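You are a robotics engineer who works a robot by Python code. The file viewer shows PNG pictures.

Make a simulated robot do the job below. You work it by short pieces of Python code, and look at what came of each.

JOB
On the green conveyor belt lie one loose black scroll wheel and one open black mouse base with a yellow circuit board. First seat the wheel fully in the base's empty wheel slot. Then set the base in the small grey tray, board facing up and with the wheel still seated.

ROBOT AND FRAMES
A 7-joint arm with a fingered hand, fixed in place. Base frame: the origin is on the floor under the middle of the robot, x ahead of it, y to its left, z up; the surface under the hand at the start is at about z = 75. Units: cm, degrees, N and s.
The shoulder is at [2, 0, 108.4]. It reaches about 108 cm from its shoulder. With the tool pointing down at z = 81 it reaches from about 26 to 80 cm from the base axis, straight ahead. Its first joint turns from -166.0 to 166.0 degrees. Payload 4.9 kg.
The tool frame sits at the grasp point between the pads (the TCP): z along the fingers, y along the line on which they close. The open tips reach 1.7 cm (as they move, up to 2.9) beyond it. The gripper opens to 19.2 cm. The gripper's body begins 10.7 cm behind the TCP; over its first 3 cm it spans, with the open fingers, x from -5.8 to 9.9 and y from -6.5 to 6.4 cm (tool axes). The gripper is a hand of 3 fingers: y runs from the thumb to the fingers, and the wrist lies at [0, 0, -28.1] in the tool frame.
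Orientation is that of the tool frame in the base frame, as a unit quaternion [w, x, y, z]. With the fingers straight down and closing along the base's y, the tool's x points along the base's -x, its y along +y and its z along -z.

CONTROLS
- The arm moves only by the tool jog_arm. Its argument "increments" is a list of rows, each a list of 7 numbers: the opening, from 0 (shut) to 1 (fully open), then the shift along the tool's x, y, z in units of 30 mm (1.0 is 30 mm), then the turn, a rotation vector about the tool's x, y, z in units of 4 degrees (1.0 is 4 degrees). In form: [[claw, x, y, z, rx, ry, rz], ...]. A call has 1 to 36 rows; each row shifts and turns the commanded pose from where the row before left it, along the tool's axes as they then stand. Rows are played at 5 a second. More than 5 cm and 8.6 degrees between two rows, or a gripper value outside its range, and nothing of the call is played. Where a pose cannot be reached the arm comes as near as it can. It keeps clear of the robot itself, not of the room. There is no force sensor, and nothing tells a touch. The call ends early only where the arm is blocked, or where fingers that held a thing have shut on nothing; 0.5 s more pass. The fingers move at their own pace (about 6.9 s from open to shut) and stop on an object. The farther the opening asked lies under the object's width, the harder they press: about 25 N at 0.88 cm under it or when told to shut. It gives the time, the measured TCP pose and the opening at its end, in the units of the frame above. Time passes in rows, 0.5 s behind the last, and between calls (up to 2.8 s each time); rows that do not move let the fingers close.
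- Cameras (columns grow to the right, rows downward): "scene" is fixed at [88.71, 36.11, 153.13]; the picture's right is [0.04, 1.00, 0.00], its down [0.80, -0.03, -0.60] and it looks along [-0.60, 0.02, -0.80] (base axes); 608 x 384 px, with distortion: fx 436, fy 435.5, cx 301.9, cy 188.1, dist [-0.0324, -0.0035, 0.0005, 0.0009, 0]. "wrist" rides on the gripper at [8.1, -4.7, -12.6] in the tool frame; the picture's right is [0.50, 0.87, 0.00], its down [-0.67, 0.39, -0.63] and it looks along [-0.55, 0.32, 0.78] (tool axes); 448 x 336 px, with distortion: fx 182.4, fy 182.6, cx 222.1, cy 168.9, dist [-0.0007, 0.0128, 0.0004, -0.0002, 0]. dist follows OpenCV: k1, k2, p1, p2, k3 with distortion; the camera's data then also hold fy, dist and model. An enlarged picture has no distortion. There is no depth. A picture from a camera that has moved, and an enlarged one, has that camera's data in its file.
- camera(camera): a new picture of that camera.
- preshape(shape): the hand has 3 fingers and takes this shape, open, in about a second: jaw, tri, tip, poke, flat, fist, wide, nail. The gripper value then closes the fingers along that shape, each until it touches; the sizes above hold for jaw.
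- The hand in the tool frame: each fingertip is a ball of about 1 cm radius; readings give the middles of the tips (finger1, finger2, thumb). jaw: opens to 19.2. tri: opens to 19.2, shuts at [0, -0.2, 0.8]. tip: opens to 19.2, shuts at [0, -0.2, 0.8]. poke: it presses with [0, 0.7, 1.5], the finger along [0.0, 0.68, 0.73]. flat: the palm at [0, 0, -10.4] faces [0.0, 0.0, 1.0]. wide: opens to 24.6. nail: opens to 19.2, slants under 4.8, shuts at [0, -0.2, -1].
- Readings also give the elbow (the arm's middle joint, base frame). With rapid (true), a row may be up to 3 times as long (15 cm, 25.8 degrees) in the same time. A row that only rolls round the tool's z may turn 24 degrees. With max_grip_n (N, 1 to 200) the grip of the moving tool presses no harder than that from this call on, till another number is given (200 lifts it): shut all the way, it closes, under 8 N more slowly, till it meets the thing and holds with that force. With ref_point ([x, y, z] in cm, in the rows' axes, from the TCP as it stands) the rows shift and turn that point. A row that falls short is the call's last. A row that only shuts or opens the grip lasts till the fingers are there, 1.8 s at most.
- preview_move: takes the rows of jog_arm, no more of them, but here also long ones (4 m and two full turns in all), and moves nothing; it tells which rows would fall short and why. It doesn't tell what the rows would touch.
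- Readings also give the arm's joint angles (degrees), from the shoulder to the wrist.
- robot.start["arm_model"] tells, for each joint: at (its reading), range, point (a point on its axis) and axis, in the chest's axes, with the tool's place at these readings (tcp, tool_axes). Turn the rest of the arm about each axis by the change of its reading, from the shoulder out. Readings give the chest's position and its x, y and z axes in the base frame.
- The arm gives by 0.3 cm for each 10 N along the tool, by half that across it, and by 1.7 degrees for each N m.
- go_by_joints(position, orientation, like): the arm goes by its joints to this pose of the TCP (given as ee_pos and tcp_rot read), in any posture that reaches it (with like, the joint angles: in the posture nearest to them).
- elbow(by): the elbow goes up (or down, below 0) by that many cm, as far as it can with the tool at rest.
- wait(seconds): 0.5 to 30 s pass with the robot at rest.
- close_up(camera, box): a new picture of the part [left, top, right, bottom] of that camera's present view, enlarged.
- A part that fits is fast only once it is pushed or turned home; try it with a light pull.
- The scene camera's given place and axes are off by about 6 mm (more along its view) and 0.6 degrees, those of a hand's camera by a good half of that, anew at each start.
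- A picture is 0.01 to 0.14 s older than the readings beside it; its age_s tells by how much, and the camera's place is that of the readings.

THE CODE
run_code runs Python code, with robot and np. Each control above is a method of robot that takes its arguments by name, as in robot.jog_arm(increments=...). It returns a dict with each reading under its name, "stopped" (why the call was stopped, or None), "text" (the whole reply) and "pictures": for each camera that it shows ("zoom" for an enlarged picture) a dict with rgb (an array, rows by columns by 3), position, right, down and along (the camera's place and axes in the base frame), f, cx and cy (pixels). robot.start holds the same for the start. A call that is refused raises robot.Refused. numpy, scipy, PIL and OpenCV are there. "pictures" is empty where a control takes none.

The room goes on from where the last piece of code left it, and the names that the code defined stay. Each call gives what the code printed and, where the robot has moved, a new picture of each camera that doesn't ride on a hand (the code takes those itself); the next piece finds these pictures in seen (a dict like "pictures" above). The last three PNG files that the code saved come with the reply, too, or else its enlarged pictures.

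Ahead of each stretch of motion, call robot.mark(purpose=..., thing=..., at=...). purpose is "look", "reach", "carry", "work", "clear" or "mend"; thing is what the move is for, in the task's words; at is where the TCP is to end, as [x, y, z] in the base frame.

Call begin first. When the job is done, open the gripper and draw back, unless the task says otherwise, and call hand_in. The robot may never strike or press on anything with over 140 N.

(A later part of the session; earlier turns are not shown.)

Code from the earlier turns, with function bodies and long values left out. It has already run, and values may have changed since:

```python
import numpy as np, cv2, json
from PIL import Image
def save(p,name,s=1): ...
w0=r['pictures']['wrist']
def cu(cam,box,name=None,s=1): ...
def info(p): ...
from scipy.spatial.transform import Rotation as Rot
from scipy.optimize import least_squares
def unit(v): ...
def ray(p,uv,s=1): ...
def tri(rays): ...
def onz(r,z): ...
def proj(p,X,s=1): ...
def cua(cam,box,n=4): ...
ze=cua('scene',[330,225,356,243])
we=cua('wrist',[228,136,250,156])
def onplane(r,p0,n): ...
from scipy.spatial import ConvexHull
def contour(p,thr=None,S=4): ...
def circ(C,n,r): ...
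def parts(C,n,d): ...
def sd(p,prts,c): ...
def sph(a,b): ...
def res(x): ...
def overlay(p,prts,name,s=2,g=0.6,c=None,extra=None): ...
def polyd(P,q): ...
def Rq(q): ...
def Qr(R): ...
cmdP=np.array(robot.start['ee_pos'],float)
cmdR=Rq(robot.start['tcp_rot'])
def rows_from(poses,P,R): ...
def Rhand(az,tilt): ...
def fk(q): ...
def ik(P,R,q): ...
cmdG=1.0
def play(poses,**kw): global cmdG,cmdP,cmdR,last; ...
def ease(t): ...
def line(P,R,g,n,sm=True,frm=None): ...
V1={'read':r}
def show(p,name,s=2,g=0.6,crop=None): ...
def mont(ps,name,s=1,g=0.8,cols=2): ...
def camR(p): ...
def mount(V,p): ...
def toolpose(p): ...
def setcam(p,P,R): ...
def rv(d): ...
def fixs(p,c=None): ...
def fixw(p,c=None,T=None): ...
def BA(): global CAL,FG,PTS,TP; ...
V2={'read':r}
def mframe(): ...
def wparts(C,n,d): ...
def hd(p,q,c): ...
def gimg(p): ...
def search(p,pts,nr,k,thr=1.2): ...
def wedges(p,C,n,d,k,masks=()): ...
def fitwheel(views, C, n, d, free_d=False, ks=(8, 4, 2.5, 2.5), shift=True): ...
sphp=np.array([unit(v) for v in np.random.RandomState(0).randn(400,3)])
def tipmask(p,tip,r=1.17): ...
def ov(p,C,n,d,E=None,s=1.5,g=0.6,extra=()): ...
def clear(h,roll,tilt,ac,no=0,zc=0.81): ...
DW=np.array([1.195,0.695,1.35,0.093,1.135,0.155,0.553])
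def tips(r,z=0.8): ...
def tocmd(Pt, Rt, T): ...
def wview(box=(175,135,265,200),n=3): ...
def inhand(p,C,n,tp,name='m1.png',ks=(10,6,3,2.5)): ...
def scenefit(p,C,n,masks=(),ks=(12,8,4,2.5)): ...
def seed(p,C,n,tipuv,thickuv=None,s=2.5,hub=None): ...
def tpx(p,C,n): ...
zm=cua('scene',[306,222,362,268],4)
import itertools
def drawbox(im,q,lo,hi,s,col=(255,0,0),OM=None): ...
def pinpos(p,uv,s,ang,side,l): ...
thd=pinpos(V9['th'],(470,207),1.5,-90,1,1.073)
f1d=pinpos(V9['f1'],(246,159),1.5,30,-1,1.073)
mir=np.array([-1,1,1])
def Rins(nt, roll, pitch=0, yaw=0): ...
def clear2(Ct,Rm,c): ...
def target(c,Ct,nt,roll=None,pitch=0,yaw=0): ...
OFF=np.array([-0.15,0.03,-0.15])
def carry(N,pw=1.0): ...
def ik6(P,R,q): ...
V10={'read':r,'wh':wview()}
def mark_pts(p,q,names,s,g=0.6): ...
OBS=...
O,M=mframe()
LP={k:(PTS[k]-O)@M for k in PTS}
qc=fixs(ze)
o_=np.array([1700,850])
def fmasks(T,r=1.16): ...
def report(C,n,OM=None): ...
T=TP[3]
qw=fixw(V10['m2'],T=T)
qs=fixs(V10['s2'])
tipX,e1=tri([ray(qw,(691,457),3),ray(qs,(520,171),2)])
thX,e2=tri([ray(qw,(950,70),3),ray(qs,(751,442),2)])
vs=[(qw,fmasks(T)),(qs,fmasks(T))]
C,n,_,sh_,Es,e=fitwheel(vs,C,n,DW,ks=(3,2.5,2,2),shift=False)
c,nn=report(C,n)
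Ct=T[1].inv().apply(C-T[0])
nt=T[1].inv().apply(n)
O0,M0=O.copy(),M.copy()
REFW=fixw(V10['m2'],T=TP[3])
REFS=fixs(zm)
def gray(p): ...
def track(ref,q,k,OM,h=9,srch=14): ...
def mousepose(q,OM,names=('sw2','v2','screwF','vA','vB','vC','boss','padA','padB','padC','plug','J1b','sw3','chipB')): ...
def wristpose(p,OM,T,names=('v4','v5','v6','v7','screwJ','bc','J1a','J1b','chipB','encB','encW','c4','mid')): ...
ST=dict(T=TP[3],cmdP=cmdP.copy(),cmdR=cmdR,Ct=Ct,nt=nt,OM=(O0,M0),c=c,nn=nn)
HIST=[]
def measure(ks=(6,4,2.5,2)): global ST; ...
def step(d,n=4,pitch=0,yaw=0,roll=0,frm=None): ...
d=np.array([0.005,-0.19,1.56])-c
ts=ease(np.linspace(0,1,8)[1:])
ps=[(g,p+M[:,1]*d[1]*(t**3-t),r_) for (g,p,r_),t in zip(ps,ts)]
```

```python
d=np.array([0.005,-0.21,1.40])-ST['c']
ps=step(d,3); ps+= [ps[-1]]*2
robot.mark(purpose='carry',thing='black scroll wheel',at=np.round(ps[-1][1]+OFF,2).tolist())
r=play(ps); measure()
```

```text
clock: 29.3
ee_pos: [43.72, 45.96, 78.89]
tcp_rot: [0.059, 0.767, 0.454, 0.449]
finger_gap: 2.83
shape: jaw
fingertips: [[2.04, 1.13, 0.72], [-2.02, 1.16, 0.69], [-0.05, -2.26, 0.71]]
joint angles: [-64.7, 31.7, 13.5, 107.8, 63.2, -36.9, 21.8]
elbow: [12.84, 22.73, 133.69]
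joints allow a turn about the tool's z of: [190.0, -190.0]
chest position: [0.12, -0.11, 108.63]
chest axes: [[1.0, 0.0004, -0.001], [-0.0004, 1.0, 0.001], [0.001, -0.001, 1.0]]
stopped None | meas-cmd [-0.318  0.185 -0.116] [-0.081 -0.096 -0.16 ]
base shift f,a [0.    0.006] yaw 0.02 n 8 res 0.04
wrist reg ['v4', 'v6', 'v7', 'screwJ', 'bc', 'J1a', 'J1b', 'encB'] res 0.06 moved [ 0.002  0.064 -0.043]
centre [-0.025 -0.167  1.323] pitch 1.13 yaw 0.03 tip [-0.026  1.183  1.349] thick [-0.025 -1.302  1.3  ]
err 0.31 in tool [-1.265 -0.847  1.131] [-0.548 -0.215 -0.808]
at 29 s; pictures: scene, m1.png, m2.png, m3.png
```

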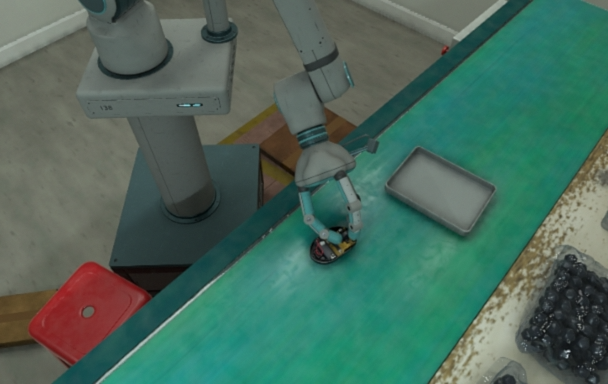

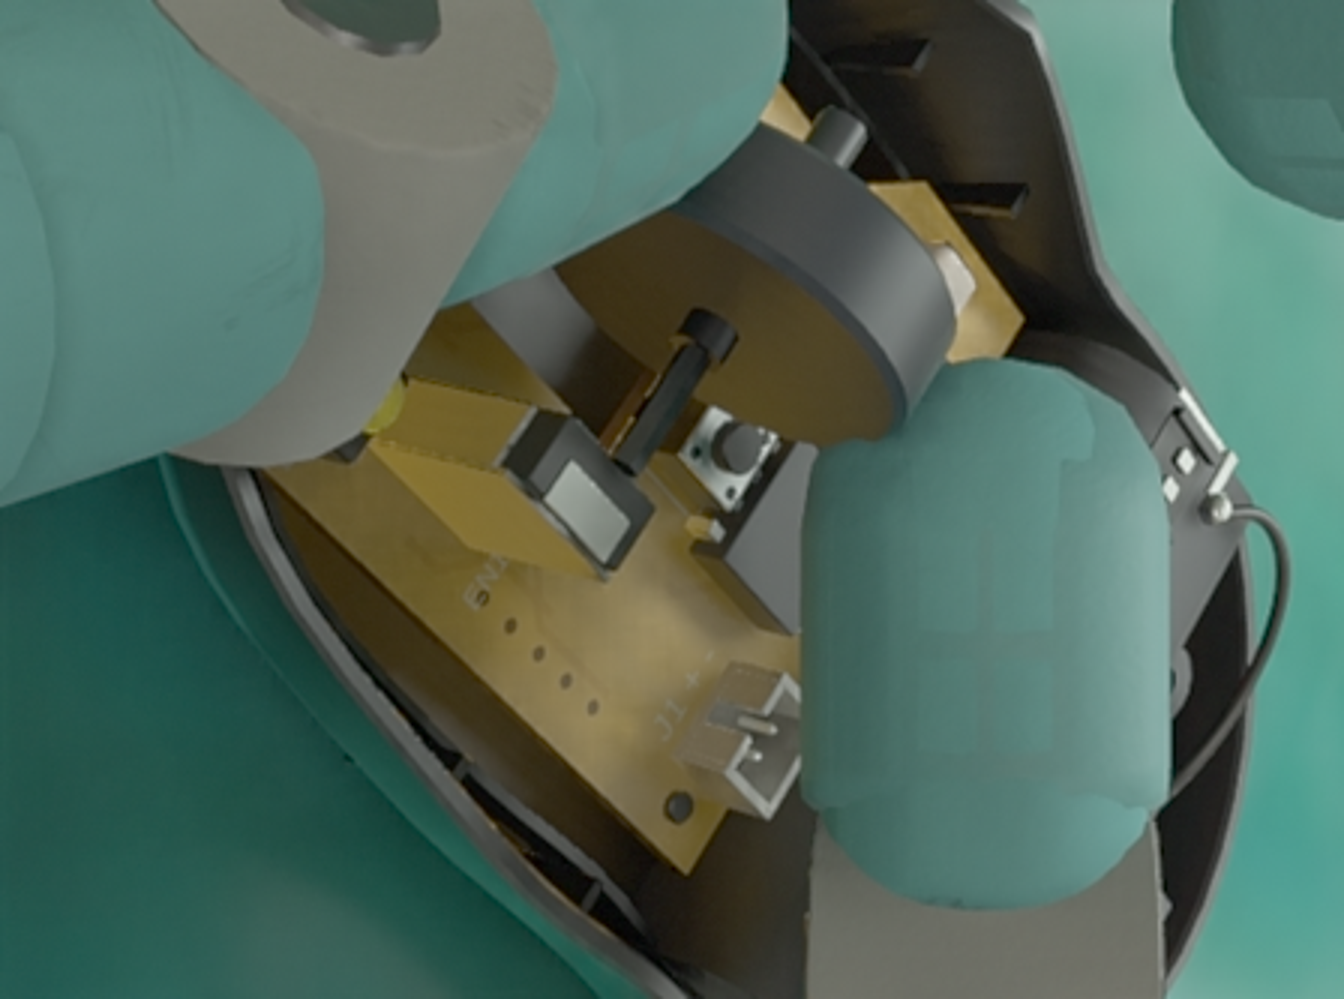

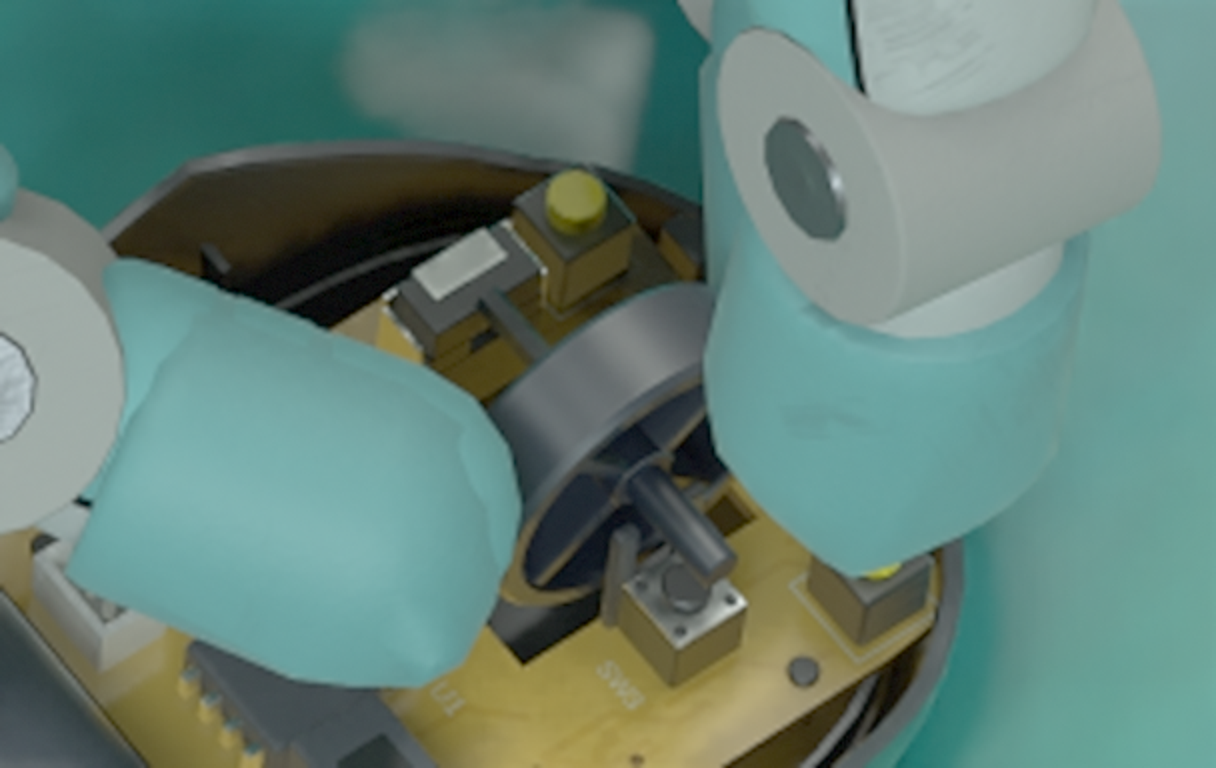

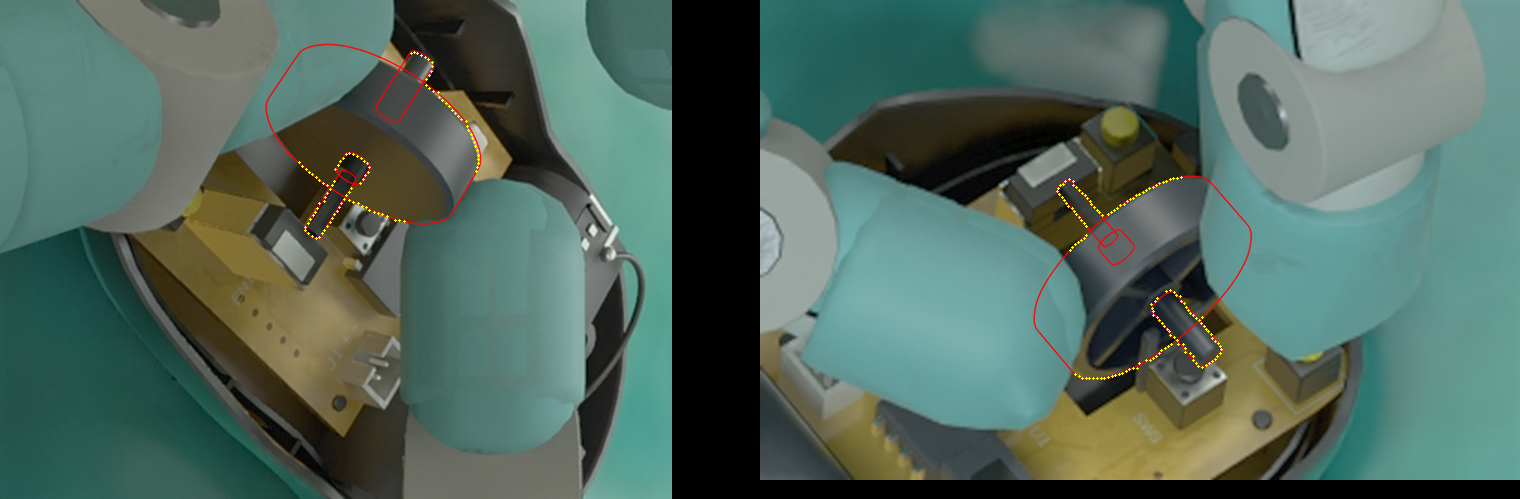

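```python
d=np.array([0.0,-0.205,0.86])-ST['c']
ps=step(d,4); ts=ease(np.linspace(0,1,5)[1:]); ps=[(g,p+M[:,1]*d[1]*(1-t),r_) for (g,p,r_),t in zip(ps,ts)]; ps+= [ps[-1]]*2
robot.mark(purpose='carry',thing='black scroll wheel',at=np.round(ps[-1][1]+OFF,2).tolist())
r=play(ps); measure()
```

```text
clock: 30.6
ee_pos: [43.88, 46.04, 78.47]
tcp_rot: [0.057, 0.767, 0.454, 0.449]
finger_gap: 2.81
shape: jaw
fingertips: [[2.04, 1.13, 0.72], [-1.99, 1.13, 0.77], [-0.06, -2.16, 0.63]]
joint angles: [-64.8, 32.3, 13.8, 107.3, 62.8, -37.1, 22.4]
elbow: [12.83, 23.05, 133.67]
joints allow a turn about the tool's z of: [180.0, -190.0]
chest position: [0.12, -0.11, 108.63]
chest axes: [[1.0, 0.0004, -0.001], [-0.0004, 1.0, 0.001], [0.001, -0.001, 1.0]]
stopped None | meas-cmd [-0.176  0.223 -0.074] [ 0.094  0.008 -0.057]
base shift f,a [0.001 0.026] yaw 0.14 n 6 res 0.09
wrist reg ['v5', 'v6', 'screwJ', 'bc', 'J1a'] res 0.09 moved [ 0.006 -0.012  0.044]
centre [-0.004 -0.219  0.883] pitch 3.04 yaw 2.36 tip [-0.059  1.128  0.955] thick [ 0.043 -1.351  0.823]
err 0.51 in tool [-1.294 -0.854  1.129] [-0.547 -0.163 -0.821]
at 31 s; pictures: scene, m1.png, m2.png, m3.png
```

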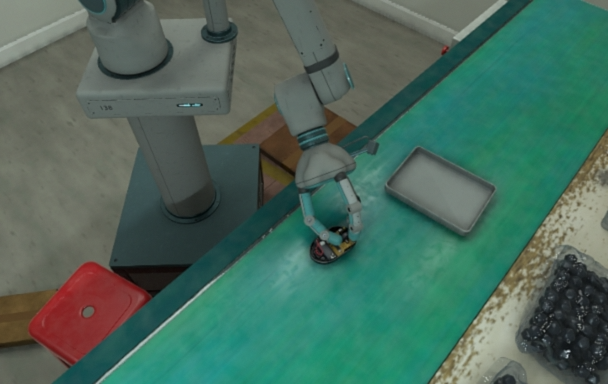

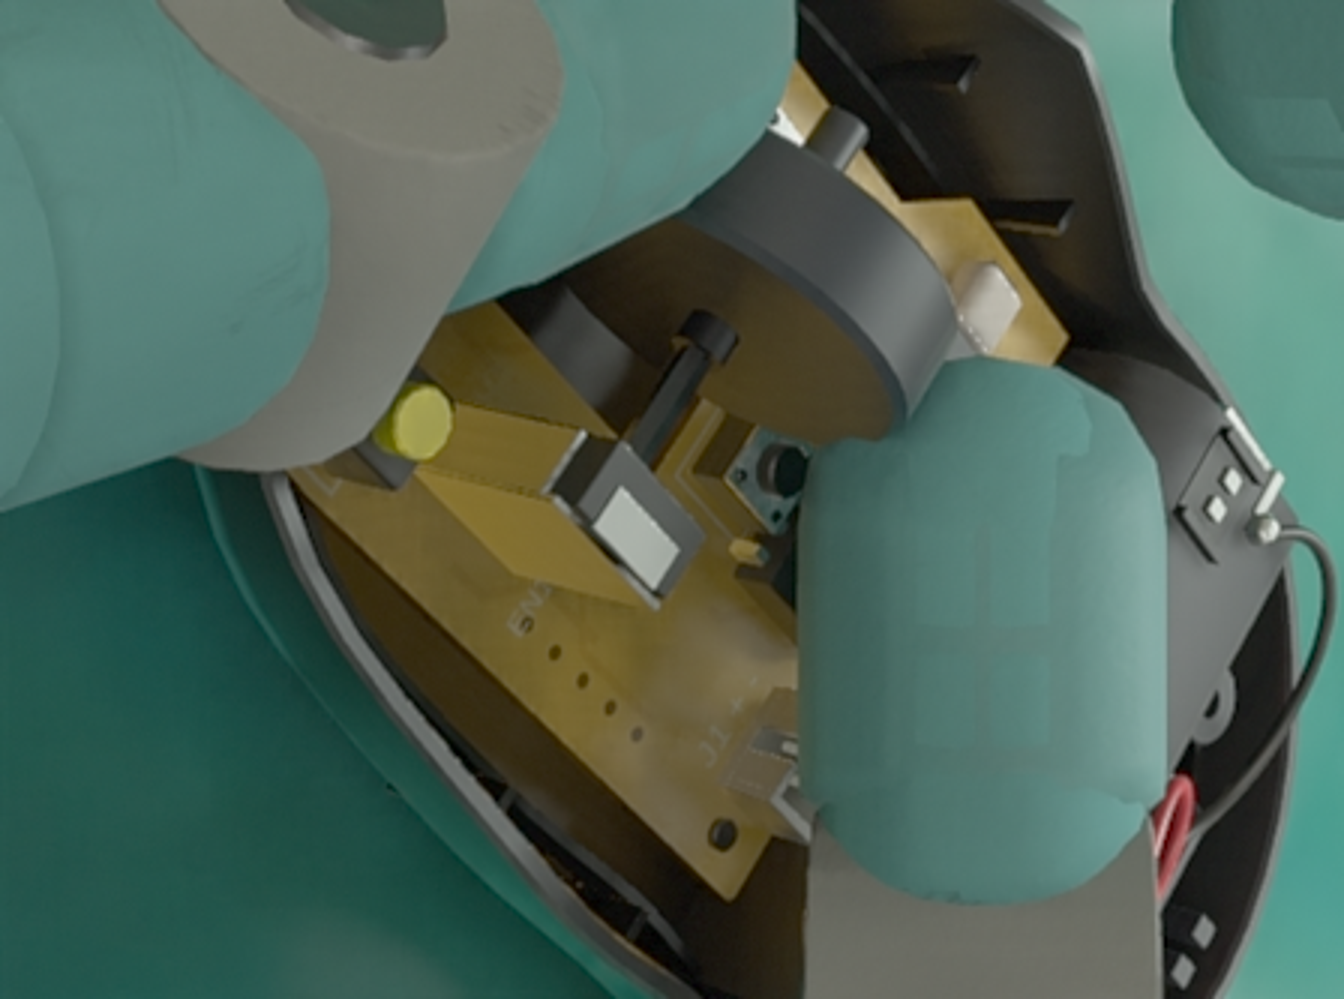

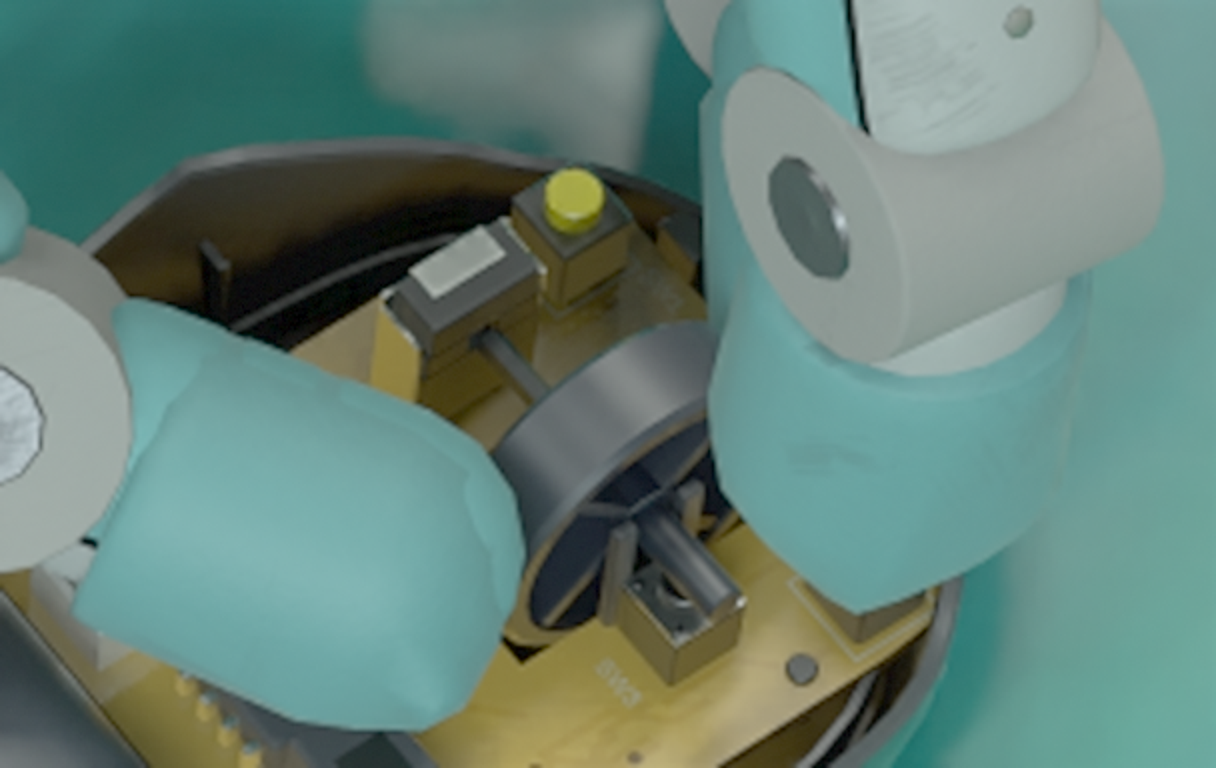

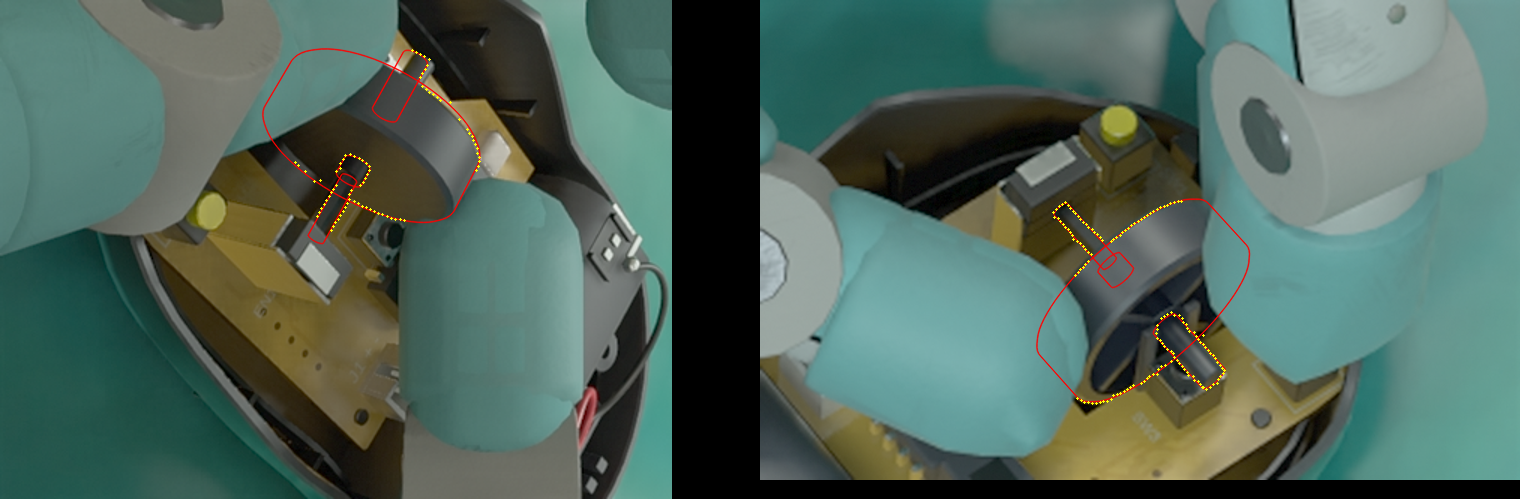

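```python
def holeview(name='m2.png',C=None,n=None):
    p=cua('scene',[330,222,360,246],8); q=fixs(p); s=8; im=np.array(show(q,None,s,0.45)).copy(); raw=im.copy(); o,m=ST['OM']
    H=o+np.array([[-0.117,1.172,0.92],[0.131,1.172,0.92],[0.131,1.172,0.71],[-0.117,1.172,0.71]])@m.T
    cv2.polylines(im,[np.round(proj(q,H,s)*16).astype(np.int32)],True,(0,255,0),1,cv2.LINE_AA,4)
    if C is not None:
        for pr in wparts(C,n,DW):
            uv=proj(q,pr,s); cv2.polylines(im,[np.round(uv[ConvexHull(uv).vertices]*16).astype(np.int32)],True,(255,0,0),1,cv2.LINE_AA,4)
    u=proj(q,H.mean(0),s)[0].astype(int); cr=(u[0]-300,u[1]-330,u[0]+400,u[1]+420)
    mont([Image.fromarray(raw).crop(cr),Image.fromarray(im).crop(cr)],name); return q
def fitC(views,C,n,ks=(3,2,2)):
    for k in ks:
        Es=[wedges(p,C,n,DW,k,m) for p,m in views]
        f=lambda x:np.concatenate([hd(p,q,e) for (p,m),E in zip(views,Es) for q,e in zip(wparts(x,n,DW),E) if len(e)])
        so=least_squares(lambda d:f(C+d),np.zeros(3),loss='cauchy',f_scale=0.6); C=C+so.x
    return C,Es,np.median(np.abs(so.fun))
ntm=unit(np.mean([h['nt'] for h in HIST[:2]]+[nt],0)); Ctm=np.mean([h['Ct'] for h in HIST[:2]]+[Ct],0)
T=ST['T']; OM=ST['OM']; mk=fmasks(T); enc=OM[0]+np.array(list(itertools.product([-.5,.5],[1.17,1.72],[0.6,1.32])))@OM[1].T
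n=T[1].apply(ntm); vs=[(ST['qw'],mk+[enc]),(ST['qs'],mk)]
C,Es,e=fitC(vs,T[0]+T[1].apply(Ctm),n); c,nn=report(C,n,OM); print(e,T[1].inv().apply(C-T[0]))
C2,n2,_,_,Es2,e=fitwheel(vs,C,n,DW,ks=(2,2),shift=False); report(C2,n2,OM); print(e)
ST.update(c=c,nn=nn,Ct=T[1].inv().apply(C-T[0]),nt=ntm)
im=np.array(ov(ST['qw'],C,n,DW,Es[0],3)).copy(); drawbox(im,ST['qw'],[-.45,1.172,0],[.45,1.65,1.285],3,(0,255,0),OM); Image.fromarray(im).save('m1.png'); holeview('m2.png',C,n);
```

```text
centre [ 0.004 -0.24   0.88 ] pitch 0.44 yaw -0.14 tip [0.007 1.11  0.89 ] thick [ 0.001 -1.375  0.871]
0.8039714562147493 [-1.28  -0.858  1.146]
centre [ 0.    -0.239  0.878] pitch 0.11 yaw 0.37 tip [-0.008  1.11   0.881] thick [ 0.008 -1.374  0.876]
0.49835294946114317
at 31 s; pictures: m1.png, m2.png
```

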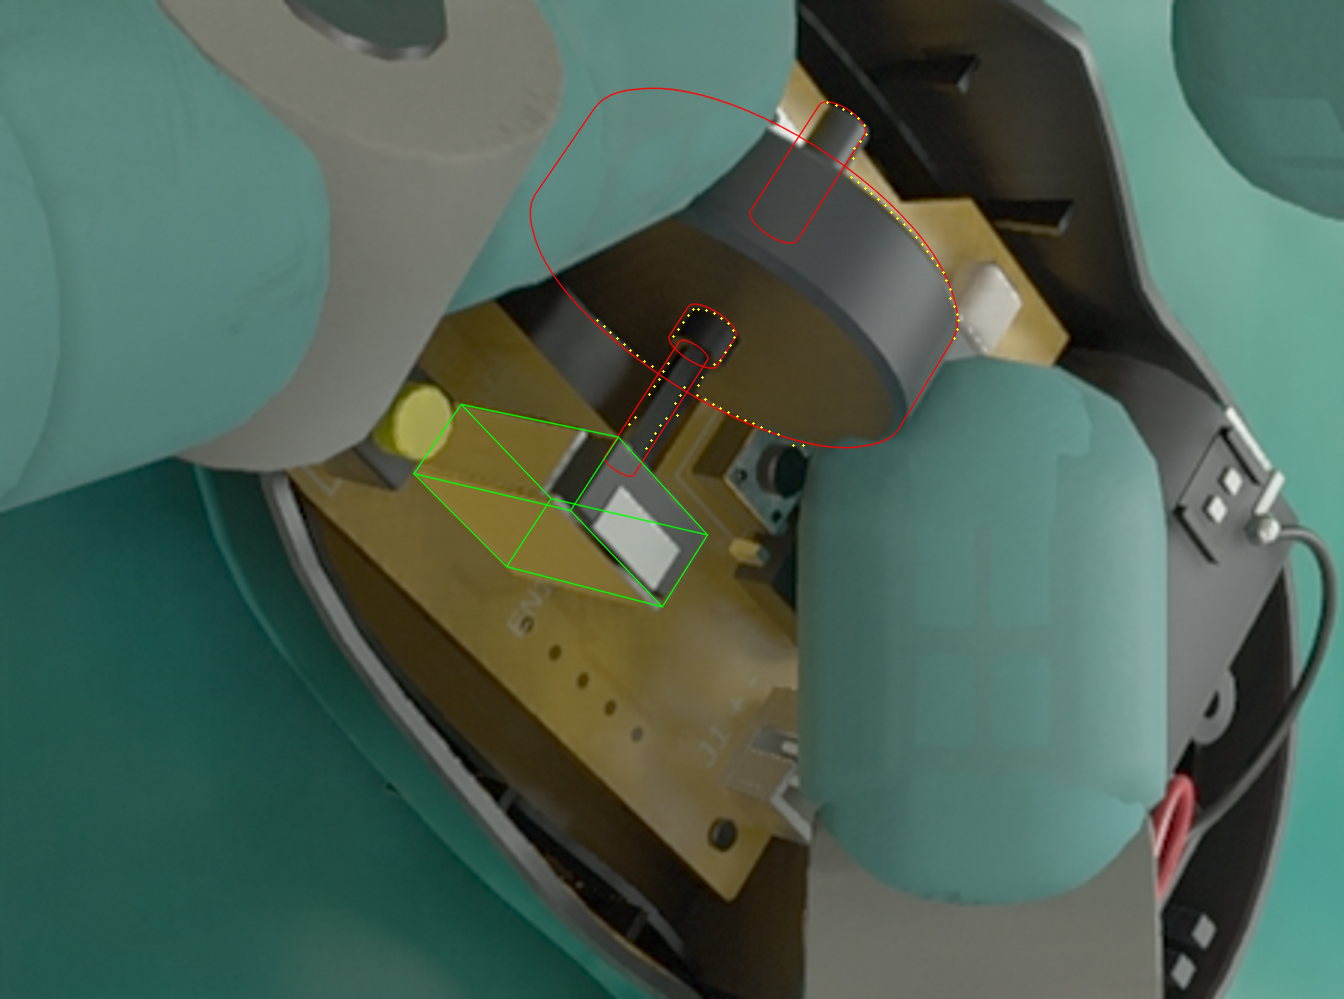

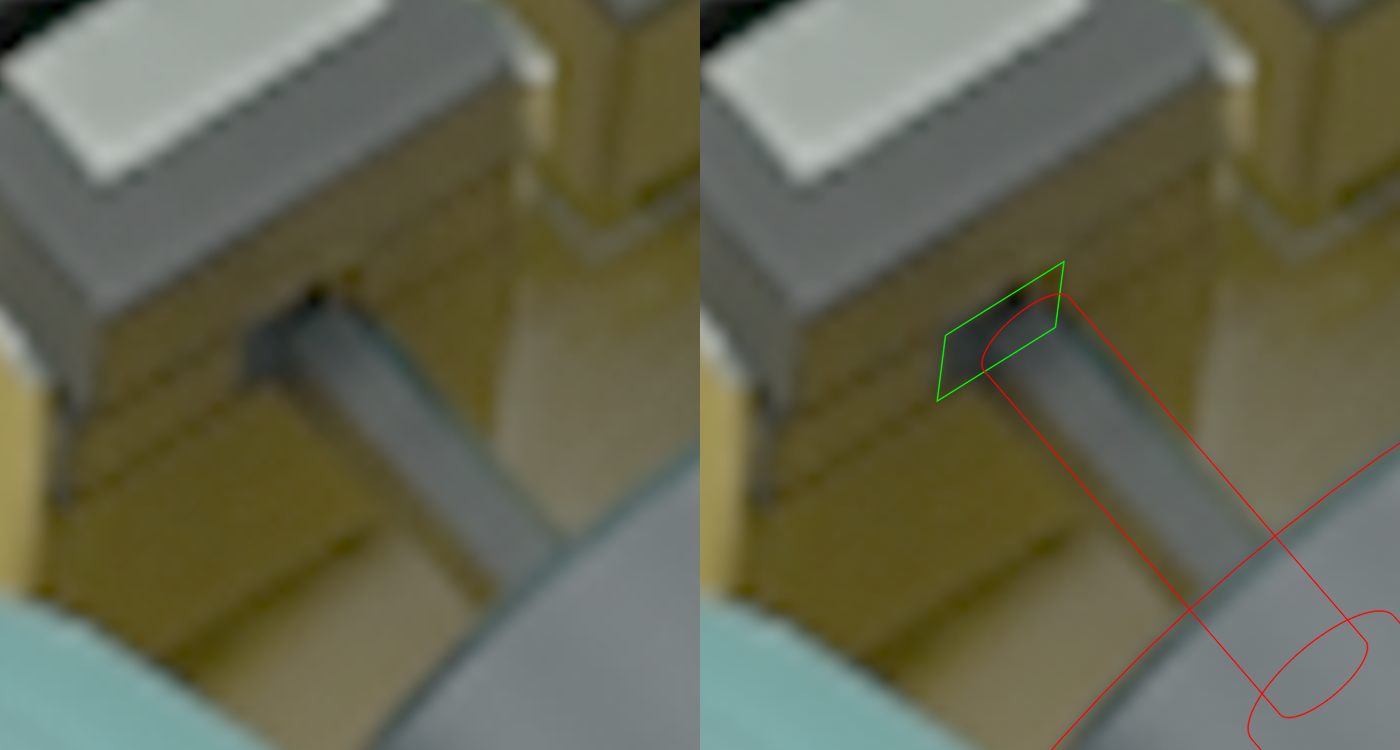

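```python
def measure():
    global ST,REFW
    pw=cua('wrist',[176,144,236,204],5); ps_=cua('scene',[330,222,360,246],5); pm=cua('scene',[306,222,362,268],4)
    OM=mousepose(fixs(pm),ST['OM'],('sw1','encW','screwF','vA','vB','vC','boss','padA','padB','padC','plug')); dR=cmdR*ST['cmdR'].inv()
    T=wristpose(pw,OM,(ST['T'][0]+cmdP-ST['cmdP'],dR*ST['T'][1]))
    qw=fixw(pw,T=T); qs=fixs(ps_); mk=fmasks(T)
    enc=OM[0]+np.array(list(itertools.product([-.5,.5],[1.17,1.72],[0.6,1.32])))@OM[1].T
    C0=T[0]+T[1].apply(ST['Ct']); n0=T[1].apply(ST['nt']); tipl=(C0+DW[2]*n0-OM[0])@OM[1]
    enc2=OM[0]+np.array(list(itertools.product([-.5,.5],[1.17,1.72],[0.85,1.32])))@OM[1].T
    vs=[(qw,mk+[enc]),(qs,mk+([enc2] if tipl[1]>1.17 else []))]
    C,Es,e=fitC(vs,C0,n0,(4,3,2,2)); print('shift only',round(e,2),end=' '); c,nn=report(C,n0,OM)
    C2,n2,_,_,Es,e=fitwheel(vs,C,n0,DW,ks=(2,2),shift=False); print('free',round(e,2),end=' '); report(C2,n2,OM)
    Ct=T[1].inv().apply(C-T[0]); print('in tool',Ct)
    ST=dict(T=T,cmdP=cmdP.copy(),cmdR=cmdR,Ct=Ct,nt=ST['nt'],OM=OM,c=c,nn=nn,qw=qw,qs=qs,pm=pm); HIST.append(ST)
    im=np.array(ov(qw,C2,n2,DW,None,3)).copy(); drawbox(im,qw,[-.45,1.172,0],[.45,1.65,1.285],3,(0,255,0),OM); Image.fromarray(im).save('m1.png')
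    show(qs,'m2.png',2,0.55); holeview('m3.png',C2,n2)
DW=np.array([1.19,0.68,1.345,0.088,1.125,0.148,0.55])
ps=step([0.0,0.02,-0.035],6,pitch=-1.3,roll=-2.5); ps+=[ps[-1]]*2
robot.mark(purpose='work',thing='black scroll wheel',at=np.round(ps[-1][1]+OFF,2).tolist())
r=play(ps); measure()
```

```text
clock: 32.3
ee_pos: [43.88, 45.81, 78.26]
tcp_rot: [0.039, 0.769, 0.444, 0.458]
finger_gap: 2.76
shape: jaw
fingertips: [[2.04, 1.13, 0.72], [-1.9, 1.22, 0.76], [-0.06, -2.16, 0.63]]
joint angles: [-64.8, 31.5, 15.4, 108.0, 58.4, -37.9, 28.8]
elbow: [12.96, 23.06, 133.25]
joints allow a turn about the tool's z of: [150.0, -200.0]
chest position: [0.11, -0.12, 108.63]
chest axes: [[1.0, 0.0004, -0.001], [-0.0004, 1.0, 0.001], [0.001, -0.001, 1.0]]
stopped None | meas-cmd [-0.168  0.098 -0.251] [-0.132 -0.074 -0.057]
base shift f,a [-0.028  0.05 ] yaw 0.24 n 7 res 0.04
wrist reg ['v4', 'v5', 'v6', 'v7', 'screwJ', 'bc'] res 0.05 moved [-0.09   0.094 -0.037]
shift only 0.65 centre [-0.045 -0.215  0.849] pitch -0.85 yaw -0.23 tip [-0.039  1.13   0.829] thick [-0.049 -1.34   0.865]
free 0.48 centre [-0.05  -0.207  0.837] pitch -0.99 yaw 1.01 tip [-0.074  1.137  0.813] thick [-0.03  -1.332  0.856]
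in tool [-1.211 -0.835  1.175]
at 32 s; pictures: scene, m1.png, m2.png, m3.png
```

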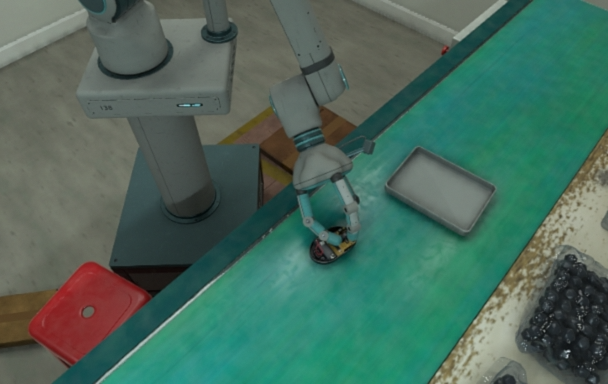

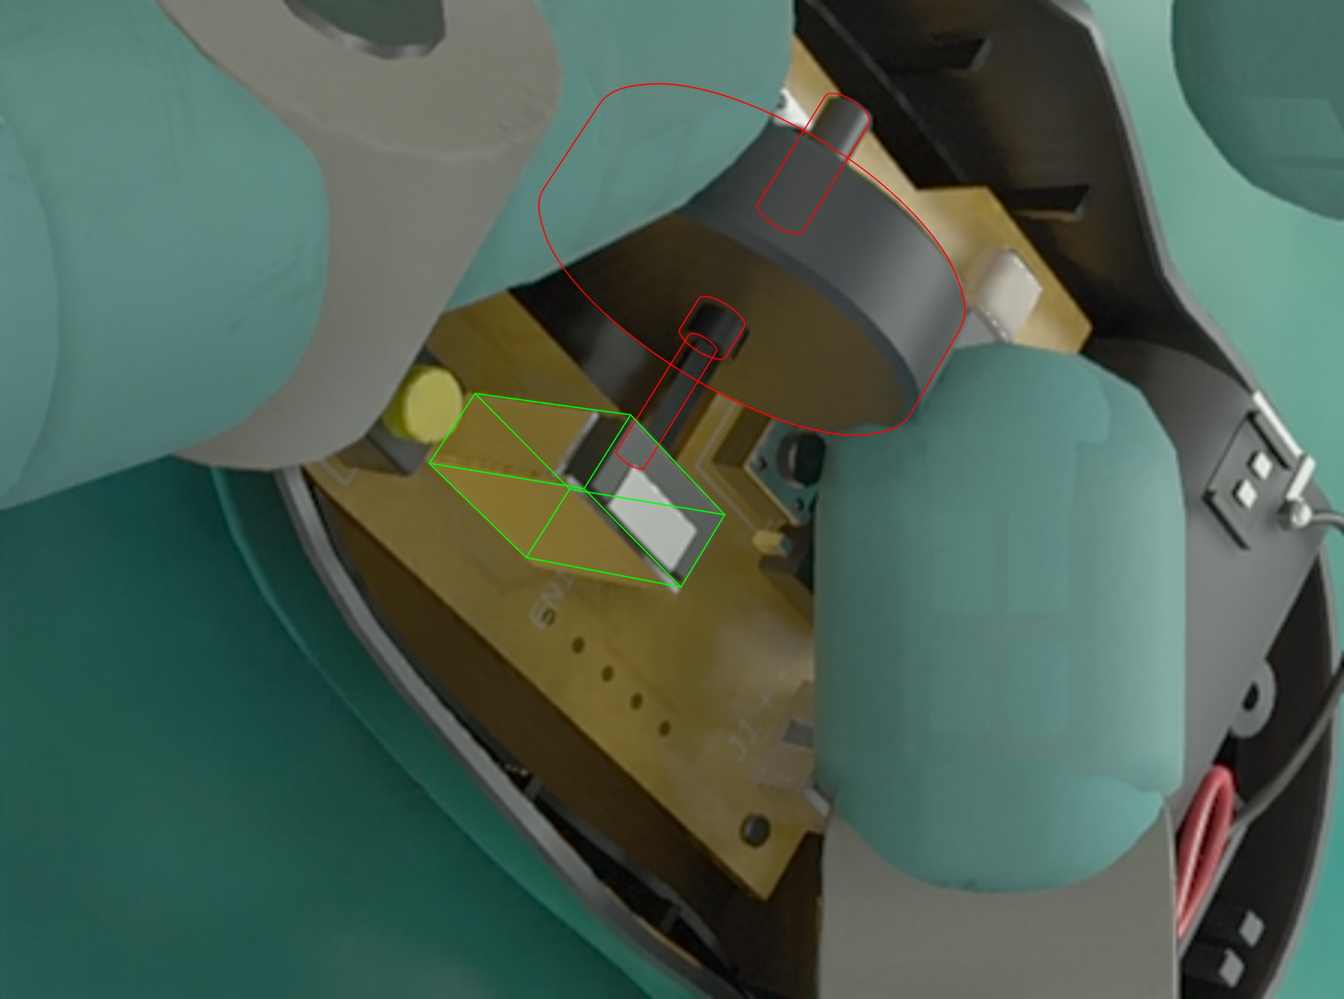

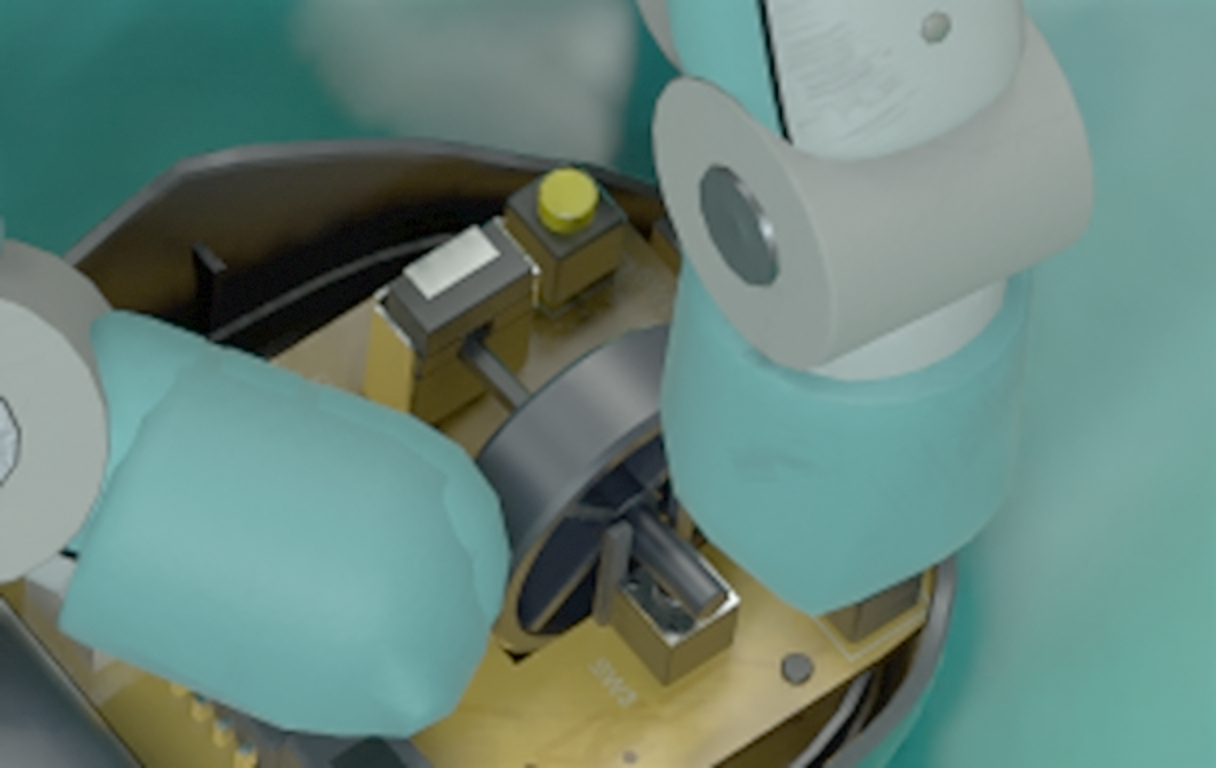

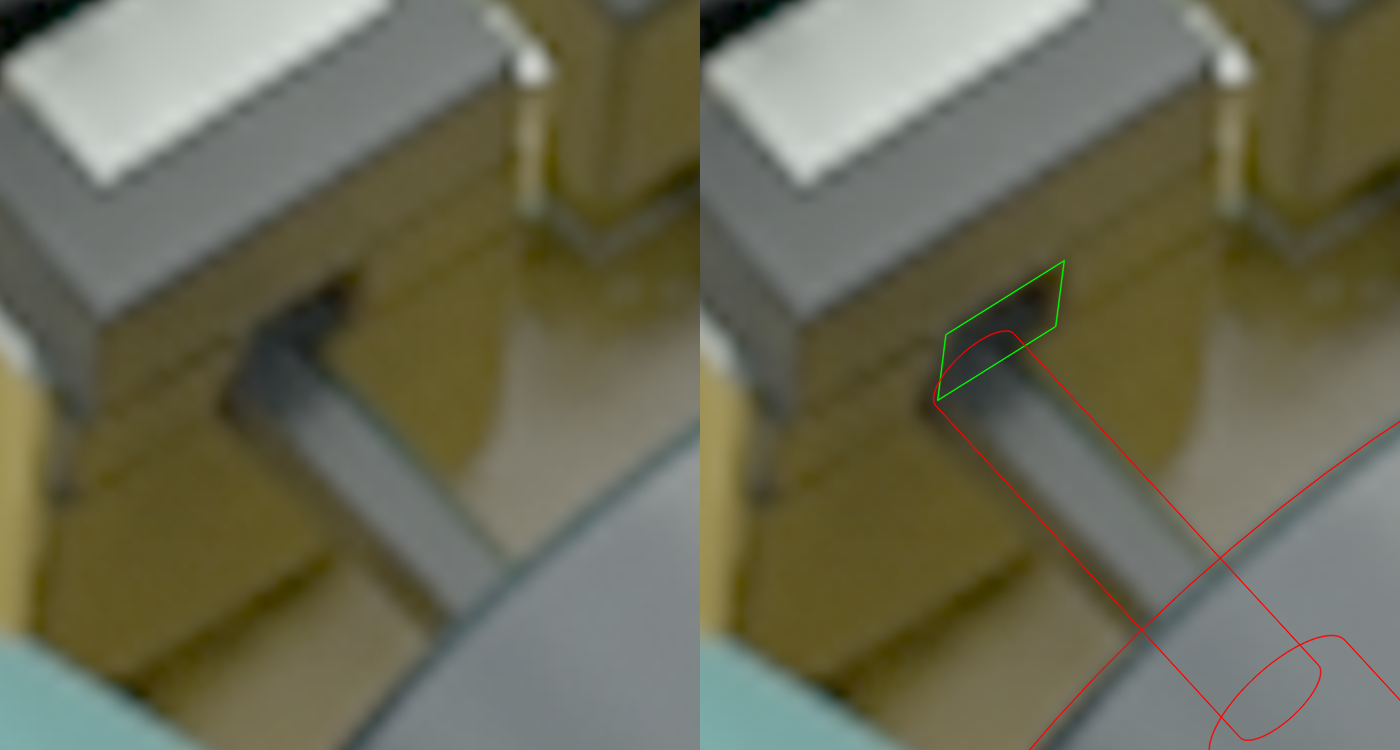

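```python
ps=step([0.10,0.0,0.01],2); ps+=[ps[-1]]*2
robot.mark(purpose='work',thing='black scroll wheel',at=np.round(ps[-1][1]+OFF,2).tolist())
r=play(ps); measure()
```

```text
clock: 33.2
ee_pos: [43.85, 45.79, 78.53]
tcp_rot: [0.039, 0.77, 0.443, 0.458]
finger_gap: 2.75
shape: jaw
fingertips: [[2.04, 1.13, 0.72], [-1.9, 1.22, 0.76], [-0.06, -2.16, 0.63]]
joint angles: [-64.9, 31.5, 15.3, 107.9, 58.5, -37.9, 28.6]
elbow: [12.7, 23.19, 133.33]
joints allow a turn about the tool's z of: [150.0, -200.0]
chest position: [0.12, -0.12, 108.63]
chest axes: [[1.0, 0.0004, -0.001], [-0.0004, 1.0, 0.001], [0.001, -0.001, 1.0]]
stopped None | meas-cmd [-0.144 -0.006  0.009] [-0.075 -0.026 -0.196]
base shift f,a [-0.032  0.055] yaw 0.32 n 7 res 0.06
wrist reg ['v4', 'v5', 'v6', 'v7', 'screwJ', 'bc'] res 0.05 moved [ 0.02  -0.003  0.039]
shift only 0.65 centre [ 0.039 -0.218  0.854] pitch -0.85 yaw -0.34 tip [0.047 1.127 0.834] thick [ 0.032 -1.343  0.871]
free 0.4 centre [ 0.027 -0.213  0.842] pitch -1.37 yaw 0.44 tip [0.017 1.132 0.81 ] thick [ 0.036 -1.338  0.869]
in tool [-1.264 -0.822  1.2  ]
at 33 s; pictures: scene, m1.png, m2.png, m3.png
```

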